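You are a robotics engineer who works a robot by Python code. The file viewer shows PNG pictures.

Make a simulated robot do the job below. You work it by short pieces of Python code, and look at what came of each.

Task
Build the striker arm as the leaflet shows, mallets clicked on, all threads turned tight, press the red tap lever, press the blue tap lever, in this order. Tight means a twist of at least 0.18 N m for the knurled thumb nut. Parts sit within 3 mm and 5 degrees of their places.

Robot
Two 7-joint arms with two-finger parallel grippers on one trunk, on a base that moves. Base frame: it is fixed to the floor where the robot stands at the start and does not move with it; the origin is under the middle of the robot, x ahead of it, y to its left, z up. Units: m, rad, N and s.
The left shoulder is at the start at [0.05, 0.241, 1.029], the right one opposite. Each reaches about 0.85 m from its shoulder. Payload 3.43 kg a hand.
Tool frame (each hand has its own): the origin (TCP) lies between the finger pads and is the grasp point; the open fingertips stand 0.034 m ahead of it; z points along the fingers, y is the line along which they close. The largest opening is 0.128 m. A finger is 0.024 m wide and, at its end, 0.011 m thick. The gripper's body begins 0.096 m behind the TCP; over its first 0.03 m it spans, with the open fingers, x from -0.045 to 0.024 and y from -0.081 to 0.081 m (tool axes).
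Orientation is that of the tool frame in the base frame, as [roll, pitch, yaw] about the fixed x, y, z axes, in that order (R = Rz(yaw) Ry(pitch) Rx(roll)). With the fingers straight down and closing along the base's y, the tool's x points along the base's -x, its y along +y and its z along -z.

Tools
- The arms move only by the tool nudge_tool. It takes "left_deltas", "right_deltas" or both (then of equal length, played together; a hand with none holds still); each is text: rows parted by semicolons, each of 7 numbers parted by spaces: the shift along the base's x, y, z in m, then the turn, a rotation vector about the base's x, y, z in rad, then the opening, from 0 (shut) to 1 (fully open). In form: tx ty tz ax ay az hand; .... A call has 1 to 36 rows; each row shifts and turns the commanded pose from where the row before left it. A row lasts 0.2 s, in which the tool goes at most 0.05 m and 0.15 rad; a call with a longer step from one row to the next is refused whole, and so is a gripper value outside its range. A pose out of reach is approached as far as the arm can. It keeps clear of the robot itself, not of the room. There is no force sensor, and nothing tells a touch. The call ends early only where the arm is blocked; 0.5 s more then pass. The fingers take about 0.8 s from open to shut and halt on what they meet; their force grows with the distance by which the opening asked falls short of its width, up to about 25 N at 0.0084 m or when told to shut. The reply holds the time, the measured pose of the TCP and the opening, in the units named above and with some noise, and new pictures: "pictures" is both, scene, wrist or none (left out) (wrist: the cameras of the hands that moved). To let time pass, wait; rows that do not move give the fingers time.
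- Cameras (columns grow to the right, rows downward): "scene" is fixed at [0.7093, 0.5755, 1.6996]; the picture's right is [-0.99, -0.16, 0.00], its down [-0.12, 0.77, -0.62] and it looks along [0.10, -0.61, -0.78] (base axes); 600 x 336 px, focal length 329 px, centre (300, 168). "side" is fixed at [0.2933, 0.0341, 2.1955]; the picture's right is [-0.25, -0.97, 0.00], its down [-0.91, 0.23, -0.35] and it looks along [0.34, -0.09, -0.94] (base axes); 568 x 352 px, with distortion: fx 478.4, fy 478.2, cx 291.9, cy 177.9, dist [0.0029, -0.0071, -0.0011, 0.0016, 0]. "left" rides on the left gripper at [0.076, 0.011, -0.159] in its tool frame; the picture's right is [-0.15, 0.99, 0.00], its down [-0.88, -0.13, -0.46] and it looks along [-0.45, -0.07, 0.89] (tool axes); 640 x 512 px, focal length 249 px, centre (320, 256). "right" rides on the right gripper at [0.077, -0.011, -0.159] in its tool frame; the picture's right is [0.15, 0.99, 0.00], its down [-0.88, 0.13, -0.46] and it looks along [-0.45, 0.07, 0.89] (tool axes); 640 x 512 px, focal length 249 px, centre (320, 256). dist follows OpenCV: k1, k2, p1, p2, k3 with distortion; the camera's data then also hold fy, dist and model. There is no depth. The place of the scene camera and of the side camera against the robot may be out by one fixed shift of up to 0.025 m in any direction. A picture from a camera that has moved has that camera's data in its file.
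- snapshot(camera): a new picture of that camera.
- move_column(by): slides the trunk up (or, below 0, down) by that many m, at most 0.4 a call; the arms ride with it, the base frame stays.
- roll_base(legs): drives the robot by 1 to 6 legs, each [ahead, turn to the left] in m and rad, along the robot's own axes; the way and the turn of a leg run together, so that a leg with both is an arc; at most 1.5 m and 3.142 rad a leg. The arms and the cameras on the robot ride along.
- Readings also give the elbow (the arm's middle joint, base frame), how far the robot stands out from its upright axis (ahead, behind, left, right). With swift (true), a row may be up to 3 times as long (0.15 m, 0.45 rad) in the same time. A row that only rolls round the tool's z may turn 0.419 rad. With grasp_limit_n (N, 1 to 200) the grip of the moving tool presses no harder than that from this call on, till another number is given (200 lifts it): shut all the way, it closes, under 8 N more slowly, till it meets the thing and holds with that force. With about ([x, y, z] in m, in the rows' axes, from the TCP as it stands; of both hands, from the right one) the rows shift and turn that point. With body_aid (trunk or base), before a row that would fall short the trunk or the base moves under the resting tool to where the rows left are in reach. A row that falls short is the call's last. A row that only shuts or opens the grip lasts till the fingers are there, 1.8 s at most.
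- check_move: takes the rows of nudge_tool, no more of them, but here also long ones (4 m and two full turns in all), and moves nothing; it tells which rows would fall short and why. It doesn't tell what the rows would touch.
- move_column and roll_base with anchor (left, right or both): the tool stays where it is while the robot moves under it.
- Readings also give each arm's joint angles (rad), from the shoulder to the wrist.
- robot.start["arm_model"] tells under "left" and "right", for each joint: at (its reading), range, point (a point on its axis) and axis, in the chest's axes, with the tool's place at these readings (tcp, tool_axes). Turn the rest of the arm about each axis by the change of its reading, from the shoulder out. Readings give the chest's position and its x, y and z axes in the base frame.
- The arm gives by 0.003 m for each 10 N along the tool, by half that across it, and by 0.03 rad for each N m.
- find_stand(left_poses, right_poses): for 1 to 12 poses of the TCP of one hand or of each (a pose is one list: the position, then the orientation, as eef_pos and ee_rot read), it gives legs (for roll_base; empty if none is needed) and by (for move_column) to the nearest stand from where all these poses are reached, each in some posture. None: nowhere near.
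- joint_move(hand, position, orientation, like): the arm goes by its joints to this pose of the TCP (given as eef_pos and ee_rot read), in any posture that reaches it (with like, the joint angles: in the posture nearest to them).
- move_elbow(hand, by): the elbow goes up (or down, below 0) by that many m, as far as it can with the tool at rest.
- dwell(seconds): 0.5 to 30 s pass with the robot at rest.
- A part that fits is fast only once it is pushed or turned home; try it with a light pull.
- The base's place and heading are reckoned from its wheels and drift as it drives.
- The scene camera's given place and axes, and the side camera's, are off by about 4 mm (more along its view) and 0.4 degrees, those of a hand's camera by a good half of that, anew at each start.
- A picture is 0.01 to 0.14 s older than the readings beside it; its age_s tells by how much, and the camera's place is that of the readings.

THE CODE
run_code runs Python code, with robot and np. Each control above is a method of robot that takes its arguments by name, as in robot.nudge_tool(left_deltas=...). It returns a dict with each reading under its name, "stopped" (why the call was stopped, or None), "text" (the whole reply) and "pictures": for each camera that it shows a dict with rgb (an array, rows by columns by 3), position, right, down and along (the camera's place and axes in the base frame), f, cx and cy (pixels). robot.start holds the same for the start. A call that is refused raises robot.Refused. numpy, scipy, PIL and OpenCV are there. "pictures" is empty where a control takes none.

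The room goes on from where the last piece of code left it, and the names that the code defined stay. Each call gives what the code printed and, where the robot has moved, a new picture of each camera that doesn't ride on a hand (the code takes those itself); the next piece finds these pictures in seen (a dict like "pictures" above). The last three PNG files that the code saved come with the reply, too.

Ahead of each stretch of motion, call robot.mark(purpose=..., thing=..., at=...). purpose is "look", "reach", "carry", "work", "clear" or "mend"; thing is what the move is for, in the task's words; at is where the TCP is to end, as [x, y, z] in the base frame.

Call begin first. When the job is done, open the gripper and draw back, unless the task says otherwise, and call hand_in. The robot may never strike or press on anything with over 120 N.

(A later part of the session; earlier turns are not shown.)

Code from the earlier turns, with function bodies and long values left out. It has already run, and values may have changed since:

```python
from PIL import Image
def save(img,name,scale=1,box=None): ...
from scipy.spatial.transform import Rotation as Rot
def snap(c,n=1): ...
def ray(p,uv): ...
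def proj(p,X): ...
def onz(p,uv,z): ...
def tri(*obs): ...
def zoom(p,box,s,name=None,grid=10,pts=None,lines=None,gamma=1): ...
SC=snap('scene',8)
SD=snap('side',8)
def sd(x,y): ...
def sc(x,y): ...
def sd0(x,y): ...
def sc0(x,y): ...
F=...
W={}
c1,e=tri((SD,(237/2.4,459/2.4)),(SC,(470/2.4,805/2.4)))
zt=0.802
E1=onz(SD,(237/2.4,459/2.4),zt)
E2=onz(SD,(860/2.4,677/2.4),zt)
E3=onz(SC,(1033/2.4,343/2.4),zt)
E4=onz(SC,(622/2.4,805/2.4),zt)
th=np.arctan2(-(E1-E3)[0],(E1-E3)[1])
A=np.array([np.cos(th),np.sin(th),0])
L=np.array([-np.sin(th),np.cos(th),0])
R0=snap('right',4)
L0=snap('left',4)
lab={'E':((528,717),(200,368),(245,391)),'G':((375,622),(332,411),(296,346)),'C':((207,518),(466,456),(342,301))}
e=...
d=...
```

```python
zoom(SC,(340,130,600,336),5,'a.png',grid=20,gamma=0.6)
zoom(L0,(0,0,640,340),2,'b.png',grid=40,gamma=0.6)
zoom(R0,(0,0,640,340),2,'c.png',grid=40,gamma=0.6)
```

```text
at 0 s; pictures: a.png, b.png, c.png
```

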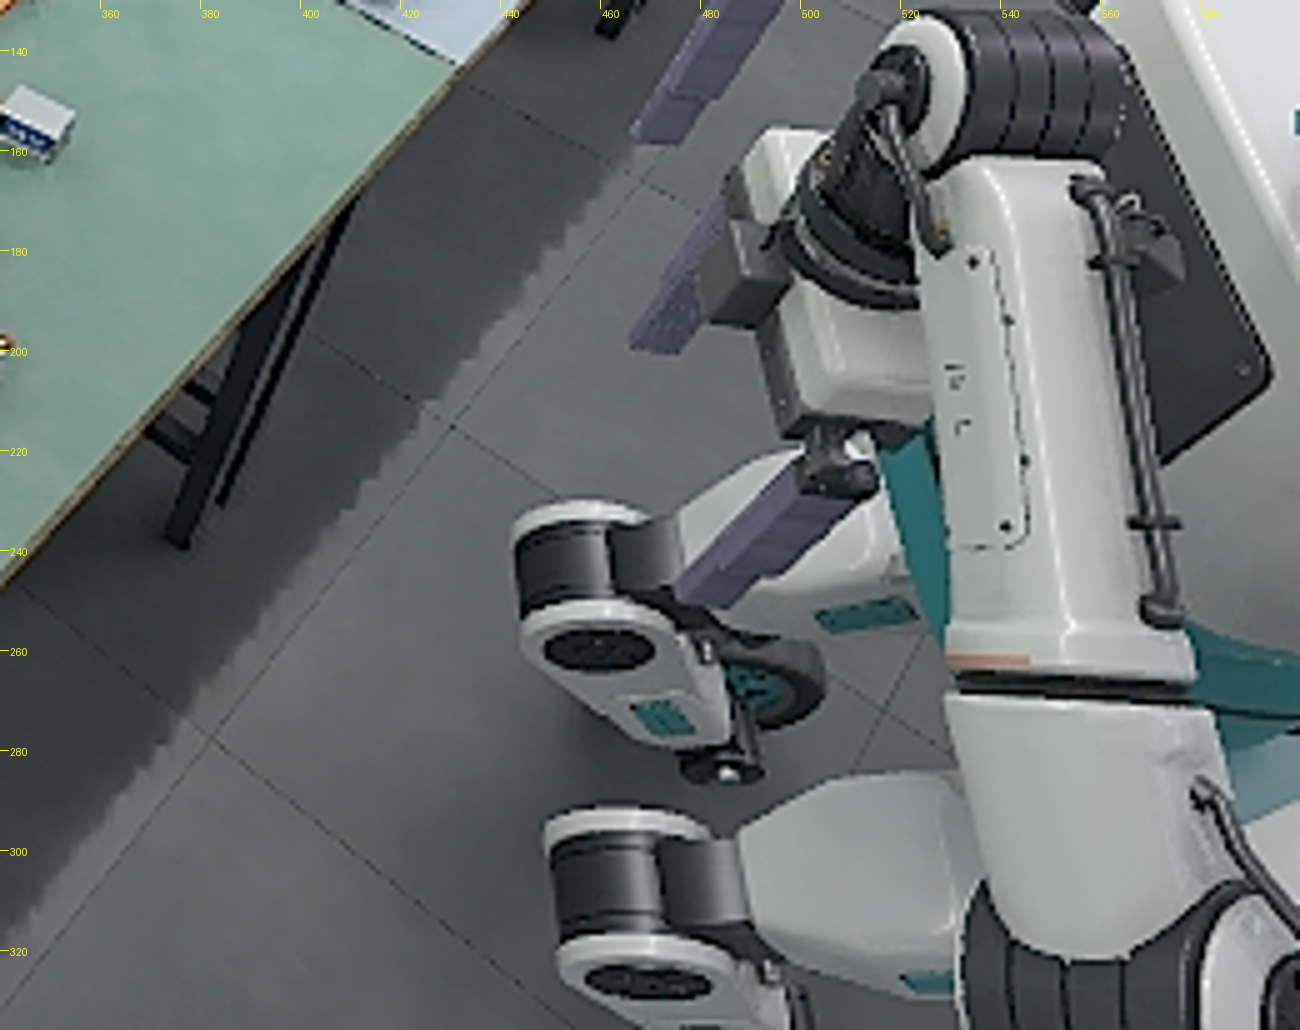

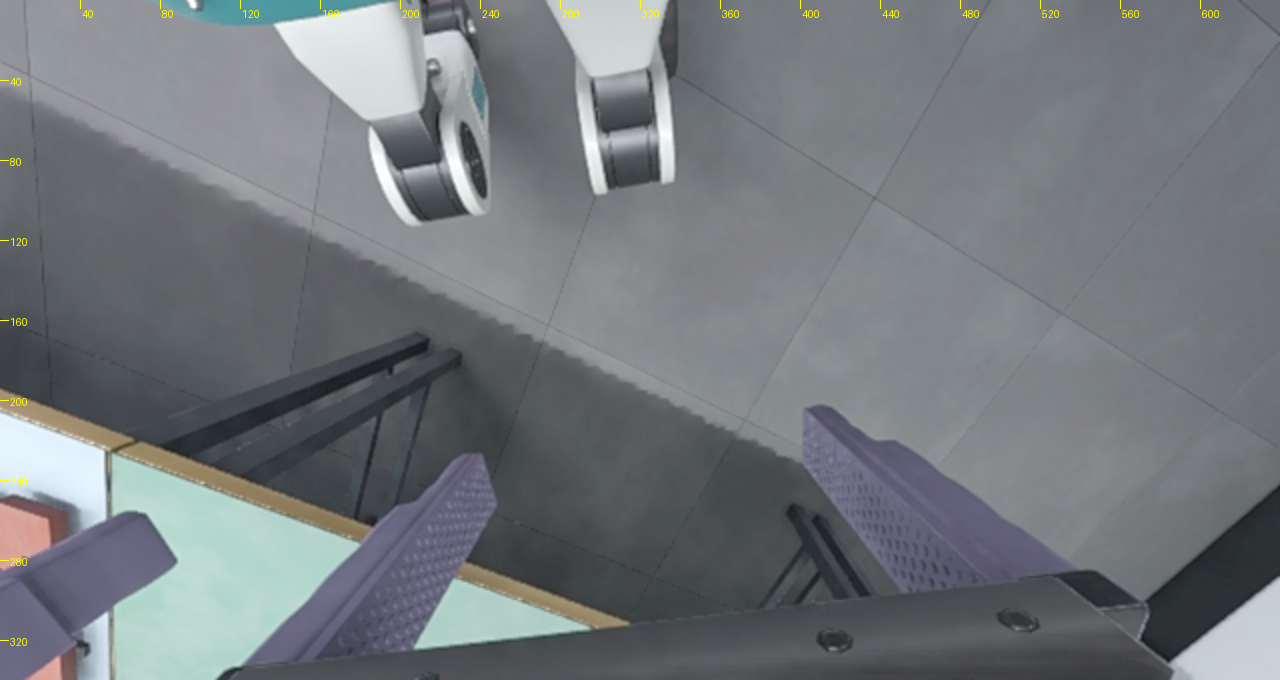

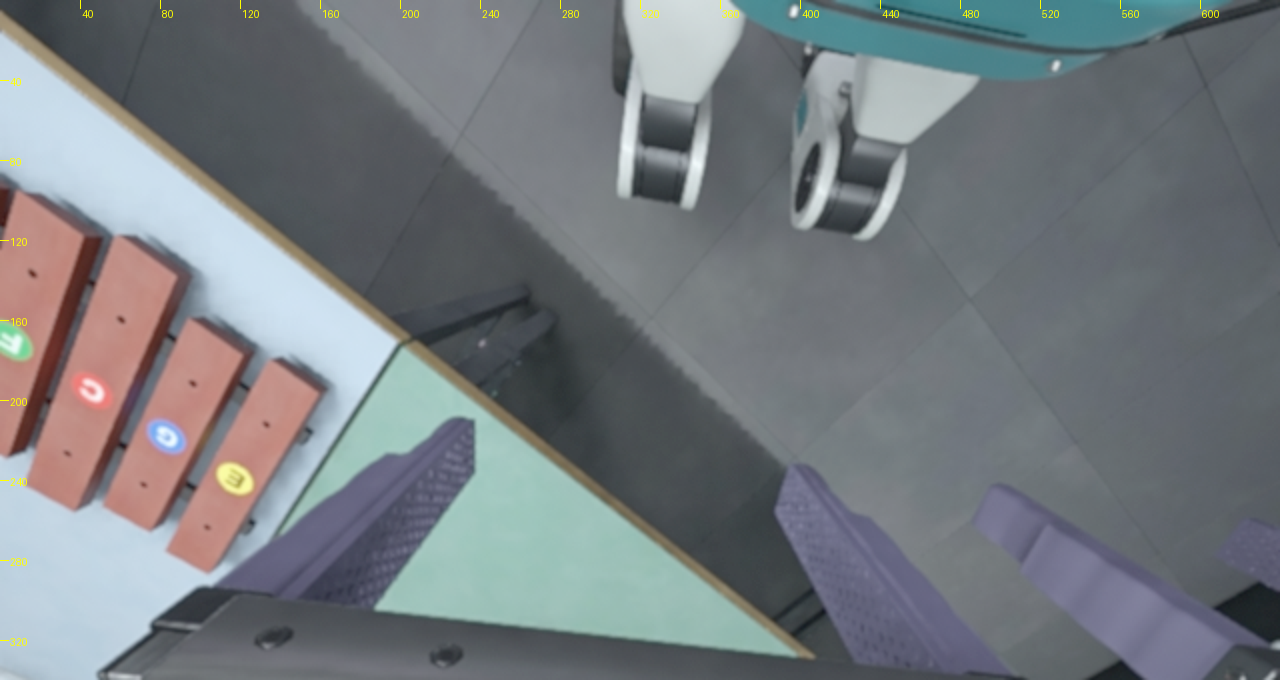

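```python
def T(X): X=np.array(X); return np.array([X@A,X@L,X[2]])
def B(a,l,z): return a*A+l*L+np.array([0,0,z])
print('legR',T(onz(L0,(458/2,358/2),0)),T(onz(SC,(340+177/5,130+546/5),0)),'legL',T(onz(L0,(793/2,510/2),0)))
print('kneeR',tri((L0,(432/2,205/2)),(R0,(657/2,195/2))),'kneeL',tri((L0,(630/2,175/2)),(R0,(830/2,222/2))))
print('waist',tri((L0,(196/2,3/2)),(R0,(795/2,10/2))))
print('waist front ray', onz(R0,(1030/2,78/2),0.8),onz(R0,(1030/2,78/2),0.7),onz(L0,(250/2,25/2),0.8),onz(L0,(250/2,25/2),0.7))
AM=robot.start['arm_model']; print(AM.keys()); print(AM['right']['tool_axes'])
def Rdown(psi):
    # fingers down; psi = heading of the tool's -x (camera sits on the opposite side)
    return Rot.from_euler('z',psi).as_matrix()@np.diag([-1.,1,-1])
def pose(p,R): return list(map(float,p))+list(map(float,Rot.from_matrix(R).as_euler('xyz')))
Rt=Rdown(th)
ps=[pose(B(0.988,0.046,0.83),Rt),pose(B(0.825,0,0.83),Rt),pose(B(0.79,0.338,0.92),Rt),pose(B(0.66,0.338,0.92),Rt),pose(B(0.764,0.12,0.83),Rt)]
pl=[pose(B(0.525,0.5,0.84),Rt),pose(B(0.758,0.40,0.92),Rt),pose(B(0.79,0.45,0.9),Rt)]
for kw in [dict(right_poses=ps),dict(right_poses=ps,left_poses=pl),dict(right_poses=ps[1:],left_poses=pl),dict(right_poses=ps+pl)]:
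    try: print(robot.find_stand(**kw)['text'])
    except Exception as e: print(e)
```

```text
legR [ 0.5204 -0.0285  0.    ] [ 0.5251 -0.0303  0.    ] legL [0.5271 0.8726 0.    ]
kneeR (array([ 0.1854, -0.1341,  0.3969]), [0.0088, 0.0088]) kneeL (array([0.1789, 0.1294, 0.3305]), [0.0049, 0.0049])
waist (array([ 0.1327, -0.0791,  0.8191]), [0.0041, 0.0041])
waist front ray [0.1391 0.0762 0.8   ] [0.1056 0.1329 0.7   ] [ 0.1328 -0.0666  0.8   ] [ 0.0936 -0.1201  0.7   ]
dict_keys(['left', 'right'])
[[-1.0, -0.0003, -0.0004], [-0.0003, 1.0, 0.002], [0.0004, 0.002, -1.0]]
legs: [[0.3, 0.0], [0.0, 0.262]]
by: 0.0
legs: None
by: None
legs: [[0.0, 0.321], [0.4743, 0.0], [0.0, -0.845]]
by: 0.1
legs: [[0.3, 0.0], [0.0, 0.524]]
by: 0.0
at 0 s; pictures: scene, side
```

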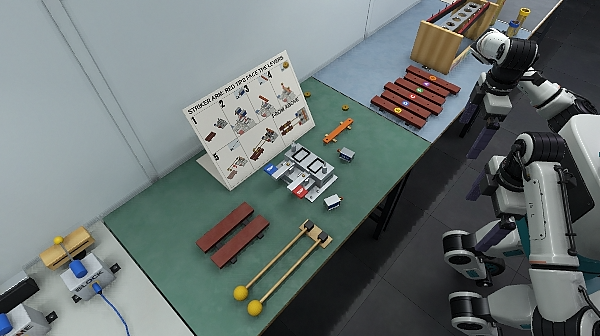

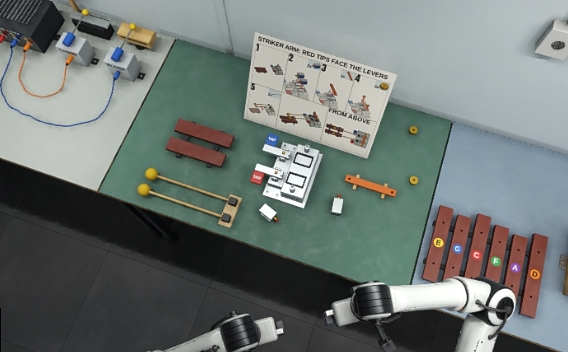

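```python
from scipy.optimize import least_squares
def fk(h,q):
    m=AM[h]; R=np.eye(3); t=np.zeros(3); pts=[]
    for i in range(7):
        p=np.array(m['point'][i]); ax=np.array(m['axis'][i]); ax=ax/np.linalg.norm(ax)
        pts.append(R@p+t)
        Ri=Rot.from_rotvec(ax*(q[i]-m['at'][i])).as_matrix()
        t=t+R@(p-Ri@p); R=R@Ri
    return R@np.array(m['tcp'])+t, R@np.array(m['tool_axes']).T, pts
def ik(h,p,R,q0=None,w=0.02):
    m=AM[h]; rg=np.array(m['range']); q0=np.clip(np.array(m['at'] if q0 is None else q0),rg[:,0]+.02,rg[:,1]-.02)
    mid=rg.mean(1); hw=(rg[:,1]-rg[:,0])/2
    def f(q):
        P,Rr,_=fk(h,q)
        return np.r_[(P-p)*10,Rot.from_matrix(Rr@R.T).as_rotvec()*3,w*((q-mid)/hw)**3]
    s=least_squares(f,q0,bounds=(rg[:,0],rg[:,1]))
    return s.x,np.abs(s.fun[:6]).max()
def test(a0,l0,hd,dz,items):
    c=B(a0,l0,1.0284+dz); Rb=Rot.from_euler('z',hd).as_matrix()
    for nm,h,p,psi in items:
        q,e=ik(h,Rb.T@(B(*p)-c),Rb.T@Rdown(th+np.radians(psi)))
        el=Rb@fk(h,q)[2][3]+c
        print(f'{nm:8s}{h:6s}',np.round(q,2),round(e,3),'elbow',T(el))
items=[('nut2','right',(0.988,0.046,0.83),0),('nut2up','right',(0.988,0.046,0.93),0),('nut1','right',(0.825,0.0,0.83),0),('bar','right',(0.764,0.12,0.83),-90),('sol2','right',(0.667,0.2,0.84),-175),('sol2up','right',(0.667,0.2,0.97),-175),
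('pockB','right',(0.758,0.338,0.9),-90),('studN','right',(0.657,0.338,0.93),0),('studNup','right',(0.657,0.338,1.0),0),('studF','right',(0.792,0.338,0.93),0),
('sol1','left',(0.58,0.39,0.84),67),('pockR','left',(0.691,0.338,0.9),-90),('hub2','left',(0.525,0.5,0.84),90),('hub2up','left',(0.525,0.5,0.97),90),('pegB','left',(0.758,0.4,0.9),90),('pegB','left',(0.758,0.4,0.9),-90),('blue','left',(0.79,0.45,0.9),0)]
for dz in (0,0.08):
    print(dz); test(0.275,0.25,-0.2,dz,items)
```

```text
0
nut2    right  [ 1.69  0.77 -1.7   0.8  -1.48  1.6  -2.74] 0.0 elbow [ 0.7046 -0.054   1.0551]
nut2up  right  [ 1.89  0.67 -1.78  0.62 -1.42  1.77 -2.82] 0.0 elbow [ 0.7033 -0.029   1.1045]
nut1    right  [ 1.69  1.35 -1.59  1.77 -1.53  1.66 -2.34] 0.0 elbow [ 0.6022 -0.2     1.038 ]
bar     right  [ 1.8   1.15 -1.71  2.   -1.46  1.59 -0.34] 0.0 elbow [ 0.646  -0.1565  1.0583]
sol2    right  [ 1.62 -0.02 -1.37  2.51 -1.29  2.01 -3.  ] 1.648 elbow [0.6885 0.1839 1.046 ]
sol2up  right  [ 1.77  0.09 -0.64  2.51 -0.64  2.01 -3.  ] 2.156 elbow [0.6965 0.1419 1.1041]
pockB   right  [ 1.99  0.42 -1.81  1.54 -1.19  1.53 -0.13] 0.0 elbow [0.7005 0.0429 1.1417]
studN   right  [ 2.11  0.42 -1.74  1.82 -1.08  1.51 -1.42] 0.0 elbow [0.6853 0.0387 1.1746]
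studNup right  [ 2.25  0.39 -1.73  1.69 -0.94  1.62 -1.5 ] 0.0 elbow [0.6627 0.0384 1.2107]
studF   right  [ 2.02  0.39 -1.82  1.36 -1.16  1.59 -1.83] 0.0 elbow [0.6967 0.0532 1.1508]
sol1    left   [ 1.93  0.29 -1.76  1.99  1.86 -1.37  2.42] 0.0 elbow [0.4691 0.664  1.1313]
pockR   left   [ 1.92 -0.01 -1.65  1.38  1.93 -1.56 -0.58] 0.0 elbow [0.5112 0.5791 1.1321]
hub2    left   [ 1.96  0.73 -1.81  2.26  1.82 -1.41  2.66] 0.0 elbow [0.3712 0.755  1.118 ]
hub2up  left   [ 2.28  0.7  -1.73  2.08  2.19 -1.59  2.53] 0.0 elbow [0.339  0.7356 1.1889]
pegB    left   [ 1.87 -0.02 -1.69  1.07  1.9  -1.61  2.27] 0.0 elbow [0.5162 0.5779 1.1185]
pegB    left   [ 1.86 -0.02 -1.66  1.07  1.87 -1.62 -0.87] 0.0 elbow [0.5172 0.579  1.1142]
blue    left   [ 1.82 -0.02 -1.66  0.87  1.82 -1.66  0.51] 0.0 elbow [0.5203 0.5789 1.1033]
0.08
nut2    right  [ 1.52  0.77 -1.63  0.79 -1.53  1.47 -2.74] 0.0 elbow [ 0.7056 -0.0536  1.0942]
nut2up  right  [ 1.74  0.76 -1.72  0.78 -1.46  1.63 -2.74] 0.0 elbow [ 0.7043 -0.0516  1.1452]
nut1    right  [ 1.38  1.35 -1.48  1.77 -1.63  1.48 -2.34] 0.0 elbow [ 0.602  -0.1999  1.0937]
bar     right  [ 1.51  1.15 -1.64  2.   -1.65  1.47 -0.33] 0.0 elbow [ 0.6483 -0.1557  1.0978]
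sol2    right  [ 2.78 -0.4  -2.57  2.51 -2.29  0.06 -3.  ] 0.815 elbow [0.4701 0.2097 1.365 ]
sol2up  right  [ 1.69  0.03 -1.04  2.51 -0.99  2.01 -3.  ] 1.858 elbow [0.6929 0.1668 1.1566]
pockB   right  [ 1.8   0.45 -1.79  1.59 -1.37  1.45 -0.08] 0.0 elbow [0.7159 0.0422 1.1694]
studN   right  [ 1.92  0.43 -1.77  1.9  -1.28  1.42 -1.34] 0.0 elbow [0.7066 0.0439 1.2048]
studNup right  [ 2.09  0.42 -1.75  1.83 -1.11  1.5  -1.41] 0.0 elbow [0.6883 0.0392 1.2489]
studF   right  [ 1.84  0.42 -1.79  1.45 -1.31  1.5  -1.77] 0.0 elbow [0.7129 0.0483 1.1826]
sol1    left   [ 1.67  0.29 -1.77  1.99  1.59 -1.38  2.48] 0.0 elbow [0.4854 0.6696 1.1335]
pockR   left   [ 1.74 -0.   -1.68  1.44  1.75 -1.48 -0.53] 0.0 elbow [0.5232 0.5866 1.1585]
hub2    left   [ 1.61  0.74 -1.73  2.26  1.5  -1.45  2.72] 0.0 elbow [0.3841 0.7629 1.114 ]
hub2up  left   [ 2.12  0.72 -1.79  2.21  1.99 -1.46  2.61] 0.0 elbow [0.3572 0.7482 1.2318]
pegB    left   [ 1.7   0.   -1.69  1.14  1.74 -1.52  2.32] 0.0 elbow [0.5242 0.5888 1.1473]
pegB    left   [ 1.69  0.   -1.67  1.14  1.72 -1.53 -0.82] 0.0 elbow [0.5245 0.5894 1.1439]
blue    left   [ 1.66  0.01 -1.65  0.95  1.69 -1.56  0.56] 0.0 elbow [0.5247 0.5915 1.1356]
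at 0 s; pictures: none, as the robot has not moved
```

```python
def arcs(legs,x=0.003,y=0.0015,h=-0.001):
    for s,t in legs:
        c=s*np.sinc(t/2/np.pi); x+=c*np.cos(h+t/2); y+=c*np.sin(h+t/2); h+=t
    return np.array([x,y,h])
goal=np.r_[B(0.272,0.25,0)[:2],-0.2]
s=least_squares(lambda v: arcs([[v[0],v[1]],[v[0],v[2]]])-goal,[0.18,0.3,-0.5]).x
legs=[[float(s[0]),float(s[1])],[float(s[0]),float(s[2])]]; print(goal,legs)
robot.mark(purpose='reach',thing='the striker arm parts on the table',at=[0.68,-0.15,1.11])
r=robot.move_column(by=0.08); print(r['stopped'])
r=robot.roll_base(legs=legs); print(r['text'])
S=r
L1=snap('left',6);R1=snap('right',6)
zoom(L1,(0,0,640,400),2,'a.png',grid=40);zoom(R1,(0,0,640,400),2,'b.png',grid=40)
```

```text
[ 0.3646  0.0593 -0.2   ] [[0.18548300196194642, 0.4179885327088065], [0.18548300196194642, -0.6169885327088065]]
None
time_s: 5.2
left_eef_pos: [0.725, 0.1051, 1.0853]
left_ee_rot: [-3.142, 0.0, 2.953]
left_finger_gap: 0.1281
left_joint angles: [1.866, 0.548, -1.192, 1.883, 2.009, -1.976, 1.477]
left_elbow: [0.7299, 0.3775, 1.1977]
right_eef_pos: [0.6704, -0.1434, 1.1164]
right_ee_rot: [3.141, 0.0, 2.954]
right_finger_gap: 0.1279
right_joint angles: [1.958, 0.595, -1.197, 1.852, -1.051, 2.011, -1.702]
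right_elbow: [0.5724, -0.395, 1.2152]
trunk travel left (down, up): [-0.28, 0.121]
robot x, y, heading: [0.3562, 0.0521, -0.19]
stands out: [0.399, 0.28, 0.453, 0.466]
chest position: [0.3556, 0.0544, 1.1089]
chest axes: [[0.9824, -0.1867, 0.0001], [0.1867, 0.9824, -0.0001], [-0.0001, 0.0001, 1.0]]
at 5 s; pictures: scene, side, a.png, b.png
```

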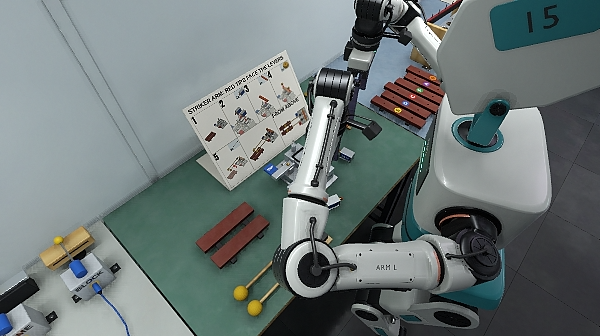

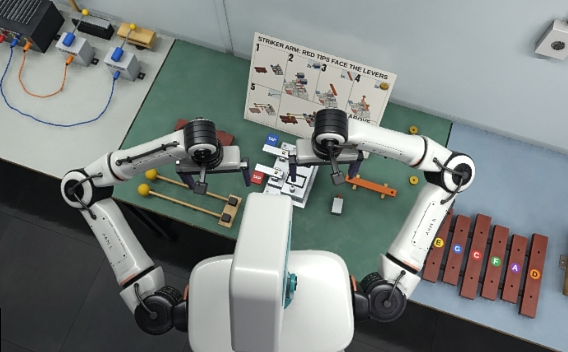

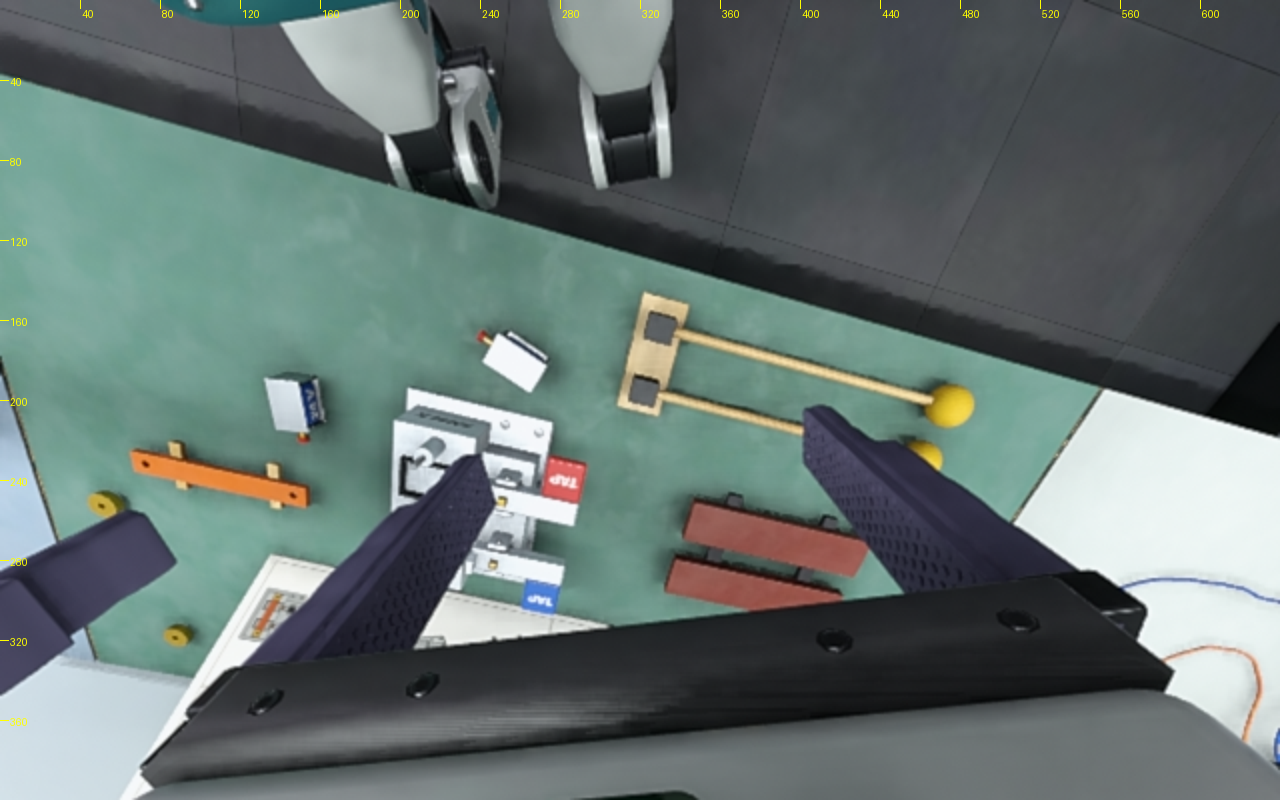

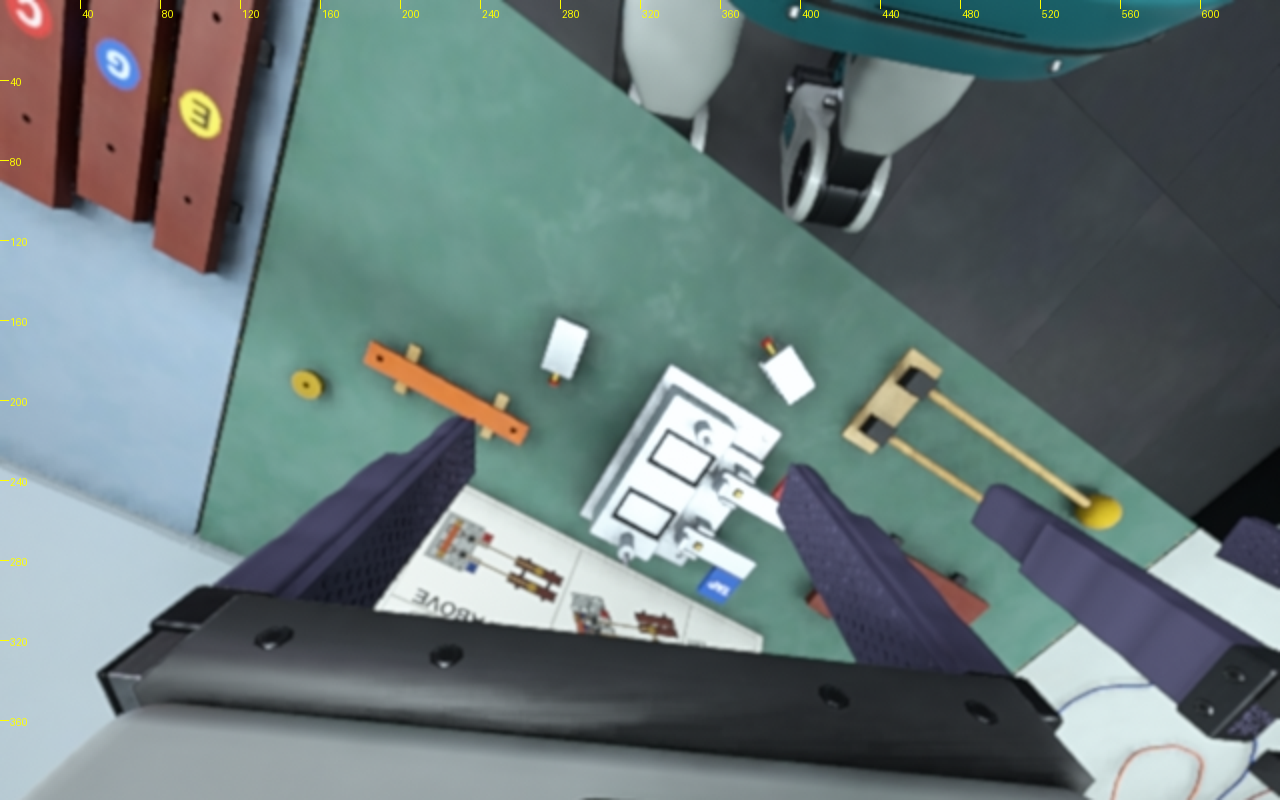

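```python
def orth(M):
    u,s,vt=np.linalg.svd(M); return u@vt
def snap(c,n=8):
    ps=[robot.snapshot(camera=c)['pictures'][c] for _ in range(n)]
    p=dict(ps[-1]); p['rgb']=np.clip(np.mean([q['rgb'].astype(float) for q in ps],0)+.5,0,255).astype(np.uint8)
    pos=np.array([q['position'] for q in ps]); p['position']=pos.mean(0); p['pos_sd']=pos.std(0)
    Ms=np.array([np.c_[q['right'],q['down'],q['along']] for q in ps]); M=orth(Ms.mean(0)); p['rot_sd']=Ms.std(0).max()
    p['right'],p['down'],p['along']=M.T; p['cam']=c
    return p
L1=snap('left',12);R1=snap('right',12)
print(L1['pos_sd'],L1['rot_sd'],R1['pos_sd'],R1['rot_sd'])
for h,p in (('left',L1),('right',R1)):
    Rt_=Rot.from_euler('xyz',S[h+'_ee_rot']).as_matrix()
    print(h,Rt_.T@(p['position']-S[h+'_eef_pos']),'\n',(Rt_.T@np.c_[p['right'],p['down'],p['along']]).T)
zoom(L1,(180,135,355,315),6,'a.png');zoom(R1,(260,150,480,310),6,'b.png');zoom(L1,(30,170,180,330),6,'c.png')
```

```text
[0. 0. 0.] 3.3306690738754696e-16 [0. 0. 0.] 1.6653345369377348e-16
left [ 0.0767  0.0118 -0.161 ] 
 [[-0.147   0.9891  0.0007]
 [-0.8804 -0.1305 -0.456 ]
 [-0.4509 -0.0677  0.89  ]]
right [ 0.0739 -0.0111 -0.1595] 
 [[ 0.1473  0.9891 -0.0013]
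 [-0.8807  0.1305 -0.4554]
 [-0.4503  0.0682  0.8903]]
at 5 s; pictures: a.png, b.png, c.png
```

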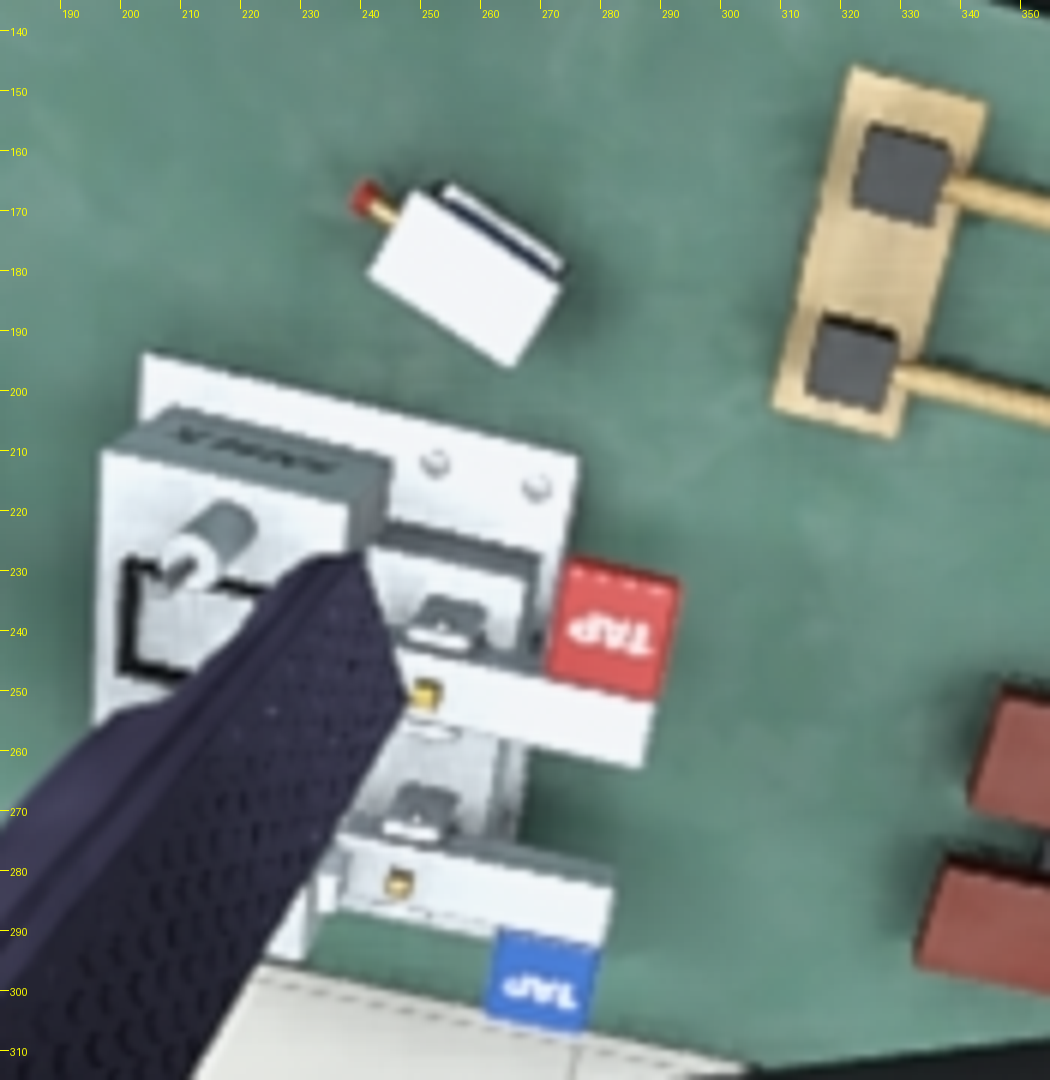

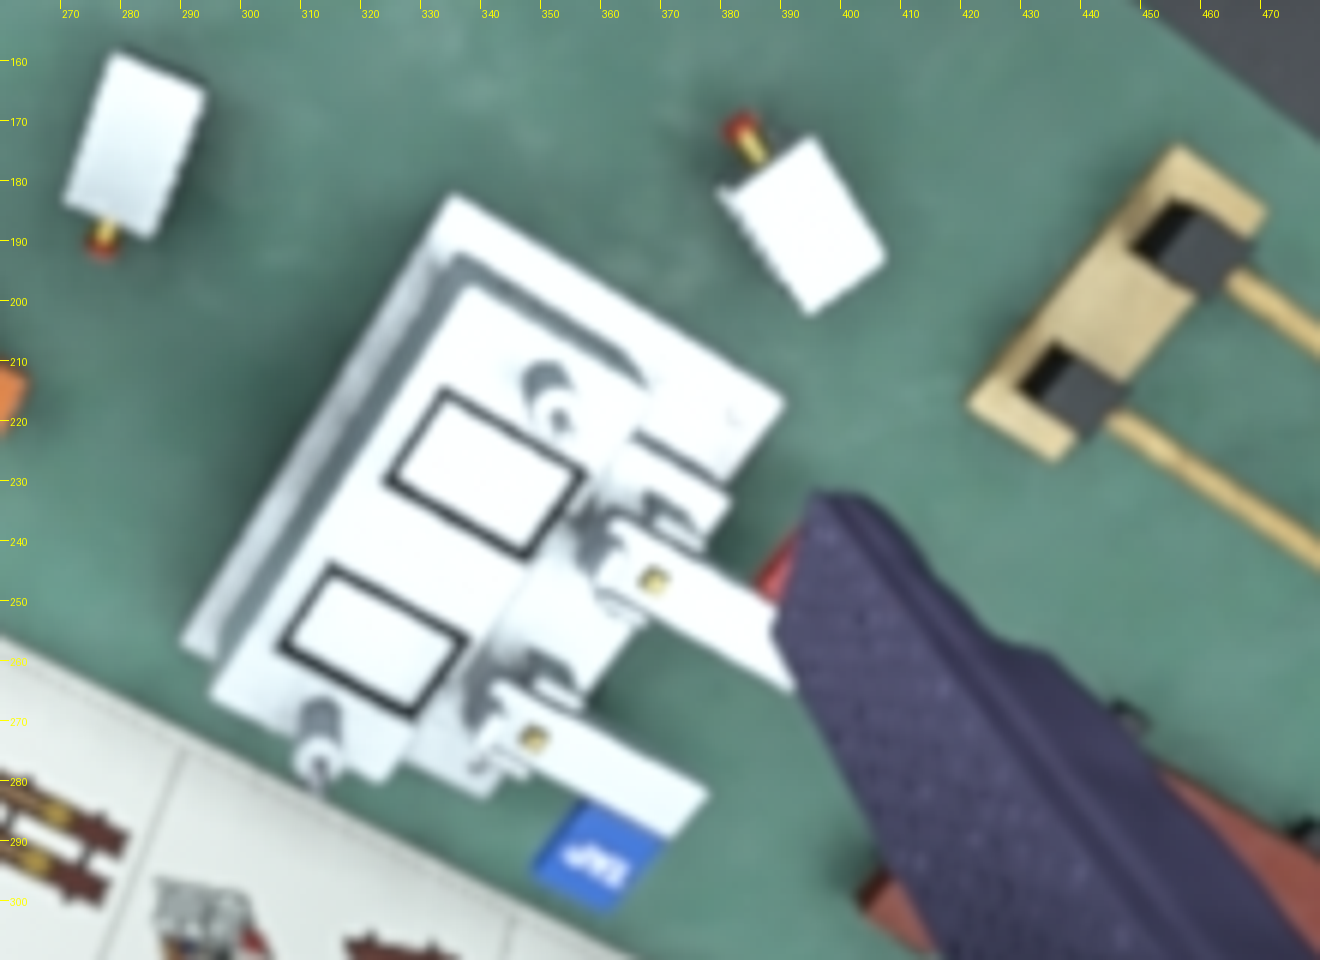

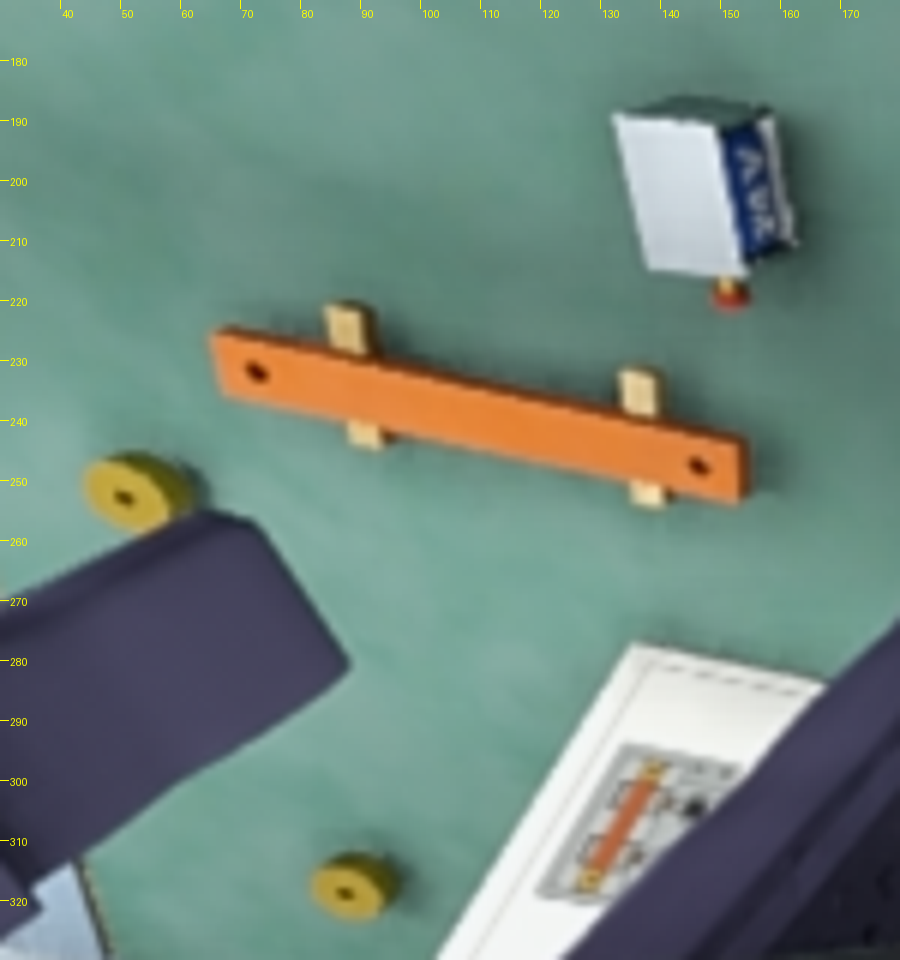

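```python
def l1(x,y): return (180+x/6,135+y/6)
def r1(x,y): return (260+x/6,150+y/6)
def l1c(x,y): return (30+x/6,170+y/6)
G={
's1_a':(l1(413,188),r1(812,133)),'s1_b':(l1(563,288),r1(888,258)),'s1_c':(l1(513,369),r1(808,317)),'s1_d':(l1(365,273),r1(730,190)),
's1tip':(l1(366,197),r1(742,128)),
's2_a':(l1c(612,113),r1(114,50)),'s2_b':(l1c(720,124),r1(208,92)),'s2_c':(l1c(748,277),r1(153,241)),'s2_d':(l1c(647,268),r1(62,203)),
'plate_c2':(l1(143,351),r1(453,191)),'plate_c1':(l1(579,457),r1(787,402)),
'blk_c':(l1(101,449),r1(470,286)),
'pegR':(l1(424,697),r1(655,581)),'pegB':(l1(398,885),r1(535,740)),
'blue':(l1(541,983),r1(597,858)),'levB':(l1(615,886),r1(711,794)),
'pockR_a':(l1(121,554),r1(441,383)),'pockR_d':(l1(114,675),r1(379,483)),
'postN':(l1(189,563),r1(555,412)),
'hub2':(l1(902,177),r1(1208,255)),'hub1':(l1(852,367),r1(1087,402)),
'nut1':(l1c(124,497),(306/2,385/2)),'barh2':(l1c(257,373),(380/2,359/2)),'barh1':(l1c(698,466),(513/2,430/2)),
}
W1={}
for k,(a,b) in G.items():
    X,e=tri((L1,a),(R1,b)); W1[k]=X; print(k,T(X),e, (T(X)-T(W[k])) if k in W else '')
a=robot.snapshot(camera='left')['pictures']['left']['rgb'].astype(float);b=robot.snapshot(camera='left')['pictures']['left']['rgb'].astype(float);print((a-b).std())
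```

```text
s1_a [0.5613 0.3651 0.798 ] [0.0033, 0.0033] 
s1_b [0.5788 0.4107 0.796 ] [0.0032, 0.0032] 
s1_c [0.6064 0.4002 0.7969] [0.0037, 0.0037] 
s1_d [0.5881 0.3541 0.7978] [0.003, 0.003] 
s1tip [0.5704 0.3493 0.785 ] [0.0041, 0.0041] 
s2_a [0.6487 0.1715 0.8027] [0.004, 0.004] 
s2_b [0.645  0.2009 0.8009] [0.004, 0.004] 
s2_c [0.6922 0.2071 0.8018] [0.0045, 0.0045] 
s2_d [0.6961 0.1777 0.8029] [0.0044, 0.0044] 
plate_c2 [0.6351 0.2835 0.7756] [0.0036, 0.0036] [ 0.0031 -0.0083 -0.029 ]
plate_c1 [0.6357 0.4217 0.7751] [0.0034, 0.0034] [ 0.0039 -0.0046 -0.0294]
blk_c [0.6485 0.2944 0.8302] [0.0039, 0.0039] 
pegR [0.6971 0.395  0.8415] [0.0023, 0.0023] [ 0.0057 -0.006  -0.0288]
pegB [0.7657 0.395  0.8424] [0.002, 0.002] [ 0.0074 -0.006  -0.0283]
blue [0.7988 0.4451 0.8346] [0.0018, 0.0018] [ 0.008  -0.0048 -0.0298]
levB [0.755  0.4629 0.8348] [0.0027, 0.0027] 
pockR_a [0.6775 0.3023 0.834 ] [0.0036, 0.0036] 
pockR_d [0.7149 0.3027 0.8378] [0.0026, 0.0026] 
postN [0.6627 0.3304 0.8588] [0.0028, 0.0028] 
hub2 [0.5251 0.4996 0.7926] [0.0032, 0.0032] [ 0.0005 -0.0011 -0.0297]
hub1 [0.5813 0.4992 0.7949] [0.0036, 0.0036] [ 0.0024 -0.001  -0.0276]
nut1 [ 0.8299 -0.0089  0.7918] [0.0045, 0.0045] [ 0.0049 -0.0113 -0.0241]
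barh2 [0.7696 0.0444 0.7921] [0.0043, 0.0043] [ 0.0063 -0.0105 -0.027 ]
barh1 [0.7701 0.1802 0.7904] [0.0035, 0.0035] [ 0.0055 -0.01   -0.0269]
1.9526661301613257
at 5 s; pictures: none, as the robot has not moved
```

```python
MT={'left':(np.array([0.076,0.011,-0.159]),orth(np.array([[-0.1470,0.9891,0.0],[-0.8805,-0.1305,-0.4558],[-0.4507,-0.068,0.8901]]).T)),
    'right':(np.array([0.077,-0.011,-0.159]),orth(np.array([[0.1470,0.9891,0.0],[-0.8805,0.1305,-0.4558],[-0.4507,0.068,0.8901]]).T))}
def toolpose(p):
    t,M=MT[p['cam']]; C=np.c_[p['right'],p['down'],p['along']]; R=C@M.T
    return p['position']-R@t,R
ims=[]
for p in (L1,R1):
    t,R=toolpose(p); print(t,Rot.from_matrix(R).as_euler('xyz'))
    for sg in (-1,1):
        pts=[[x,sg*y,0.034] for x in(-.012,.012) for y in(0.064,0.075)]
        uv=proj(p,t+np.array(pts)@R.T); c=uv.mean(0).astype(int)
        ims.append(np.array(zoom(p,(c[0]-35,c[1]-30,c[0]+35,c[1]+40),9,pts=uv,gamma=0.7)))
Image.fromarray(np.vstack([np.hstack(ims[:2]),np.hstack(ims[2:])])).save('a.png')
print(S['left_eef_pos'],S['right_eef_pos'])
for h in('left','right'):
    P_,R_,_=fk(h,S[h+'_joint angles']); print(np.array(S['chest position'])+np.array(S['chest axes']).T@P_)
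```

```text
[0.7245 0.106  1.0873] [3.1414 0.0002 2.953 ]
[ 0.6734 -0.1439  1.1169] [ 3.1403 -0.0005  2.9542]
[0.725, 0.1051, 1.0853] [0.6704, -0.1434, 1.1164]
[0.7251 0.1036 1.086 ]
[ 0.671  -0.1447  1.1178]
at 5 s; pictures: a.png
```

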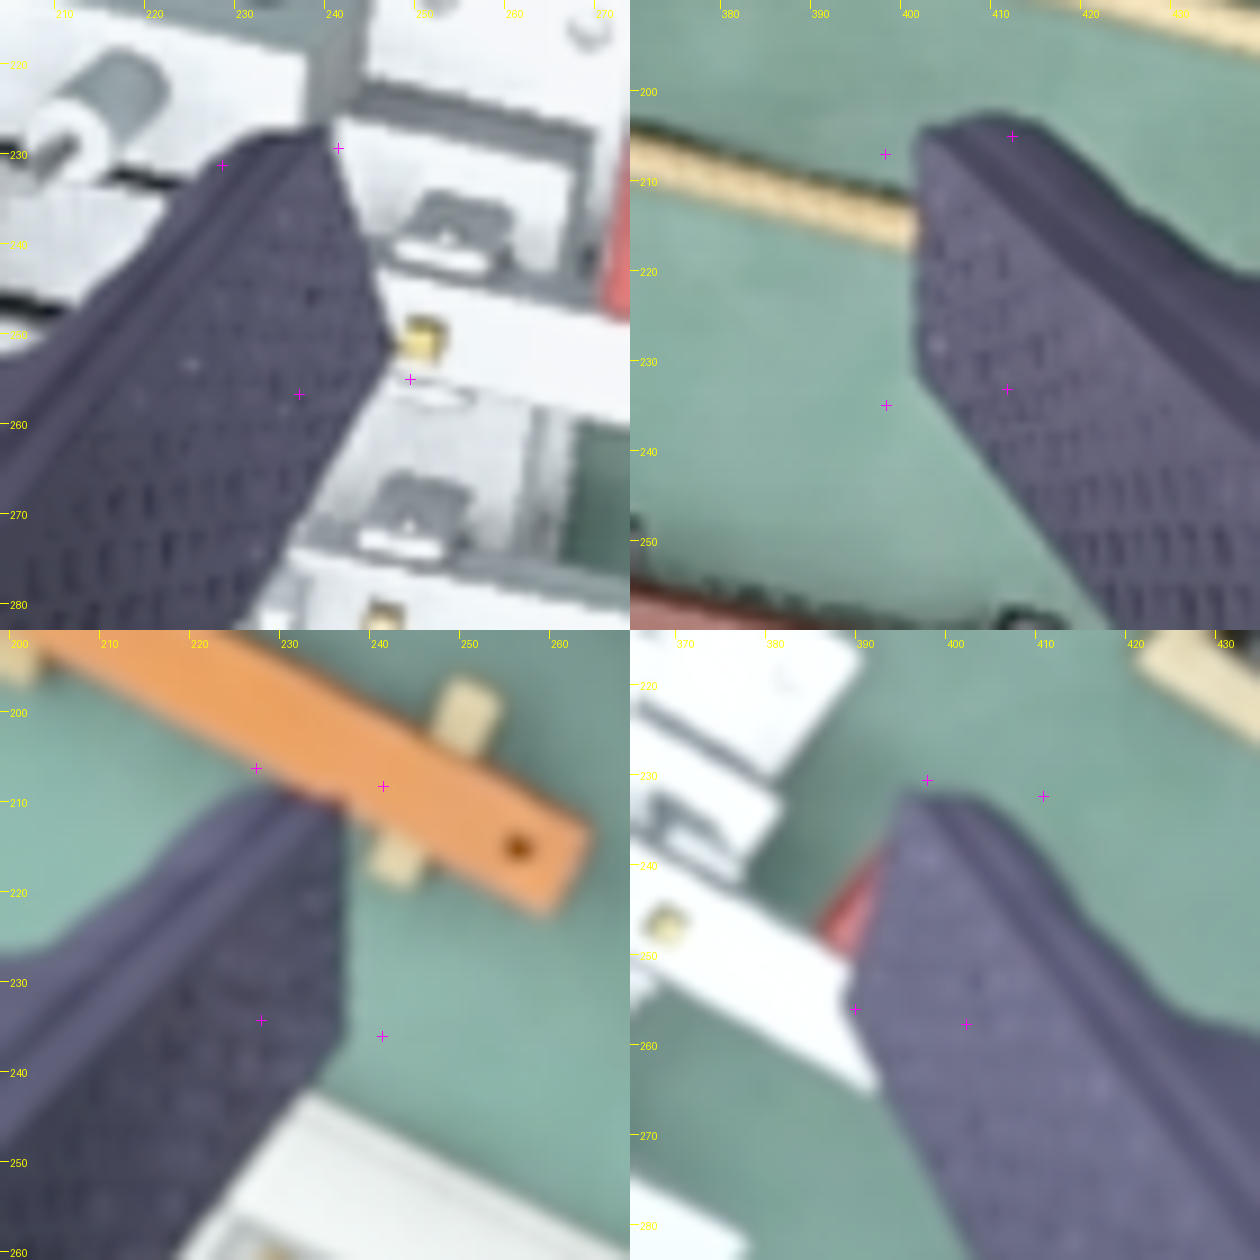

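```python
TB=np.c_[A,L,[0,0,1.]]     # table axes -> base
def reading(r,h): return np.array(r[h+'_eef_pos']),Rot.from_euler('xyz',r[h+'_ee_rot']).as_matrix()
VIEWS={}; OBS=[]; FING=[]
def addview(name,p,r=None):
    if p.get('cam') in MT:
        t,R=toolpose(p)
        if r is not None:
            t2,R2=reading(r,p['cam']); t=(t+t2)/2; R=orth(R+R2)
        p['tt']=TB.T@t; p['tR']=TB.T@R
    VIEWS[name]=p
SD['cam']='side';SC['cam']='scene'
addview('SD',SD);addview('SC',SC);addview('L1',L1,S);addview('R1',R1,S)
for k,(a,b) in F.items():
    if k in ('hub1','hub2','blue','red','pegB','pegR','plate_c1','plate_c2','barh1','barh2','nut1','nut2','leafR','ball1','ball2'):
        OBS+= [('SD',k,a,0.4),('SC',k,b,0.4)]
for k,(a,b) in G.items(): OBS+=[('L1',k,a,0.4),('R1',k,b,0.5)]
OBS+=[('L1','red',l1(612,632),0.4),('L1','nut2',l1c(345,893),0.4),('L1','leafR',l1c(632,643),0.5),('R1','leafR',(468/2,487/2),0.7),('L1','ball2',(950/2,405/2),0.6),('R1','ball2',(1099/2,511/2),0.6)]
# fingertip inner corners: (camera, x sign, y sign, gap, uv)
FING=[('left',1,-1,.128,(240.3,226.4)),('left',-1,-1,.128,(247.9,251.2)),('left',1,1,.128,(401.8,204.0)),('left',-1,1,.128,(401.5,231.6)),
      ('right',1,-1,.128,(237.5,209.8)),('right',-1,-1,.128,(237.5,236.2)),('right',1,1,.128,(395.0,231.6)),('right',-1,1,.128,(388.0,255.5))]
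def rv(v): return Rot.from_rotvec(v).as_matrix()
CAL={'left':np.zeros(6),'right':np.zeros(6)}
def mount(h,c=None):
    c=CAL[h] if c is None else c; t,M=MT[h]; return t+M@c[:3],M@rv(c[3:])
def mk(p,pos,C):
    q=dict(p); q['position']=pos; q['right'],q['down'],q['along']=C.T; return q
def cam_of(p,c,dv):
    if p['cam'] in MT:
        t,M=mount(p['cam'],c); R=rv(dv[3:])@p['tR']; return mk(p,p['tt']+dv[:3]+R@t,R@M)
LM={}; DV={}; CV={}
def BA(verbose=True):
    names=sorted({o[1] for o in OBS if sum(q[1]==o[1] for q in OBS)>=2}); vs=[v for v in VIEWS if any(o[0]==v for o in OBS)]
    ob=[o for o in OBS if o[1] in names]
    def cams(x):
        cal={'left':x[0:6],'right':x[6:12]}; sh=x[12:16]; out={}
        for i,v in enumerate(vs):
            p=VIEWS[v]; dv=x[19+6*i:25+6*i]
            if p['cam'] in MT: out[v]=cam_of(p,cal[p['cam']],dv)
            else:
                Rz=rv([0,0,sh[3]]); c0=np.array([.7,.3,0])
                out[v]=mk(p,c0+Rz@(TB.T@p['position']-c0)+sh[:3]+dv[:3],Rz@rv(dv[3:])@TB.T@np.c_[p['right'],p['down'],p['along']])
        return cal,out
    n0=19+6*len(vs); x0=np.zeros(n0); _,c=cams(x0)
    x0=np.r_[x0,np.concatenate([tri(*[(c[o[0]],o[2]) for o in ob if o[1]==k])[0] for k in names])]
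    sig=np.r_[[.002,.002,.004,.004,.004,.004]*2,.015,.015,.015,.01,.0004,.001,.0007,np.concatenate([[.0007]*3+[.001]*3 if VIEWS[v]['cam'] in MT else [.004]*3+[.007]*3 for v in vs])]
    by={v:[o for o in ob if o[0]==v] for v in vs}
    idx={v:[names.index(o[1]) for o in by[v]] for v in vs}; uv={v:np.array([o[2] for o in by[v]]) for v in vs}; sg={v:np.array([o[3] for o in by[v]])[:,None] for v in vs}
    def f(x):
        cal,c=cams(x); X=x[n0:].reshape(-1,3); r=[x[:n0]/sig]
        for v in vs: r.append(((np.atleast_2d(proj(c[v],X[idx[v]]))-uv[v])/sg[v]).ravel())
        for h,sx,sy,g,u in FING:
            t,M=mount(h,cal[h]); r.append((proj(mk(L1,t,M),[sx*(.012+x[18]),sy*(g/2+x[16]),.034+x[17]])-u)/0.4)
        return np.concatenate(r)
    s=least_squares(f,x0,loss='soft_l1',f_scale=2,x_scale=1e-3); x=s.x; cal,c=cams(x)
    CAL.update(cal); CV.update(c)
    for i,v in enumerate(vs): DV[v]=x[19+6*i:25+6*i]
    cov=np.sqrt(np.diag(np.linalg.inv(s.jac.T@s.jac)))
    for i,k in enumerate(names): LM[k]=x[n0+3*i:n0+3*i+3]
    print('cal',x[:6],cov[:6],'\n   ',x[6:12],cov[6:12],'\nshift',x[12:16],'finger',x[16:19],'cost',s.cost,len(s.fun)-len(x))
    if verbose:
        for i,k in enumerate(names): print(f'{k:9s}',LM[k],cov[n0+3*i:n0+3*i+3])
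        for v in vs: print(v,DV[v])
    for o in ob:
        e=proj(c[o[0]],LM[o[1]])-o[2]
        if np.abs(e).max()>2.5*o[3]: print('big',o[0],o[1],e)
BA()
```

```text
cal [-0.0003  0.0017  0.0051 -0.0034 -0.0007 -0.0044] [0.0007 0.0008 0.0015 0.0033 0.0029 0.0018] 
    [ 0.002  -0.0003  0.0006 -0.0002  0.003   0.0035] [0.0007 0.0008 0.0015 0.003  0.0031 0.0018] 
shift [ 0.0038 -0.0035 -0.0145  0.0015] finger [ 0.0002 -0.0002 -0.0007] cost 41.442195627440746 97
ball1     [0.5799 0.7676 0.799 ] [0.002  0.0027 0.0053]
ball2     [0.5257 0.7678 0.7963] [0.0014 0.0028 0.004 ]
barh1     [0.7687 0.1846 0.7938] [0.002  0.0015 0.0037]
barh2     [0.7689 0.0493 0.7943] [0.0022 0.0023 0.0041]
blk_c     [0.6478 0.2973 0.8347] [0.0013 0.0011 0.003 ]
blue      [0.7952 0.4459 0.8403] [0.002  0.0012 0.0031]
hub1      [0.5807 0.4971 0.8041] [0.0012 0.0012 0.0033]
hub2      [0.5262 0.4973 0.8033] [0.0011 0.0012 0.0033]
leafR     [0.8541 0.1536 0.7867] [0.0034 0.0027 0.005 ]
levB      [0.7516 0.463  0.8407] [0.002  0.0012 0.0033]
nut1      [ 0.8294 -0.0038  0.7931] [0.0027 0.0028 0.0044]
nut2      [0.9951 0.0401 0.7942] [0.0039 0.0028 0.0047]
pegB      [0.7628 0.3968 0.8474] [0.0018 0.0011 0.003 ]
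pegR      [0.6951 0.3966 0.8473] [0.0015 0.001  0.0029]
plate_c1  [0.6345 0.4222 0.7832] [0.0014 0.0011 0.0034]
plate_c2  [0.6347 0.2868 0.7823] [0.0013 0.0011 0.0033]
pockR_a   [0.6765 0.3052 0.8382] [0.0014 0.0011 0.003 ]
pockR_d   [0.7137 0.3056 0.8415] [0.0016 0.0011 0.0031]
postN     [0.6619 0.333  0.863 ] [0.0013 0.001  0.0028]
red       [0.663  0.4462 0.8432] [0.0018 0.0011 0.0037]
s1_a      [0.5619 0.3668 0.8058] [0.0011 0.001  0.0032]
s1_b      [0.5789 0.4113 0.8045] [0.0012 0.0011 0.0033]
s1_c      [0.6058 0.4011 0.8047] [0.0013 0.0011 0.0033]
s1_d      [0.5883 0.3561 0.8051] [0.0012 0.001  0.0032]
s1tip     [0.5708 0.3511 0.7927] [0.0012 0.0011 0.0033]
s2_a      [0.6486 0.176  0.8068] [0.0014 0.0015 0.0034]
s2_b      [0.6448 0.2051 0.8053] [0.0014 0.0014 0.0034]
s2_c      [0.6913 0.211  0.8057] [0.0016 0.0014 0.0035]
s2_d      [0.6954 0.1819 0.8064] [0.0016 0.0015 0.0035]
SD [-0.0003 -0.0002 -0.0001 -0.0007  0.0027 -0.001 ]
SC [ 0.0005  0.     -0.0008  0.0011  0.0037  0.0024]
L1 [ 0.      0.0001 -0.0001  0.     -0.0001 -0.0001]
R1 [-0.     -0.      0.0002  0.0001  0.      0.0001]
big R1 leafR [-6.7344 -3.2365]
at 5 s; pictures: none, as the robot has not moved
```

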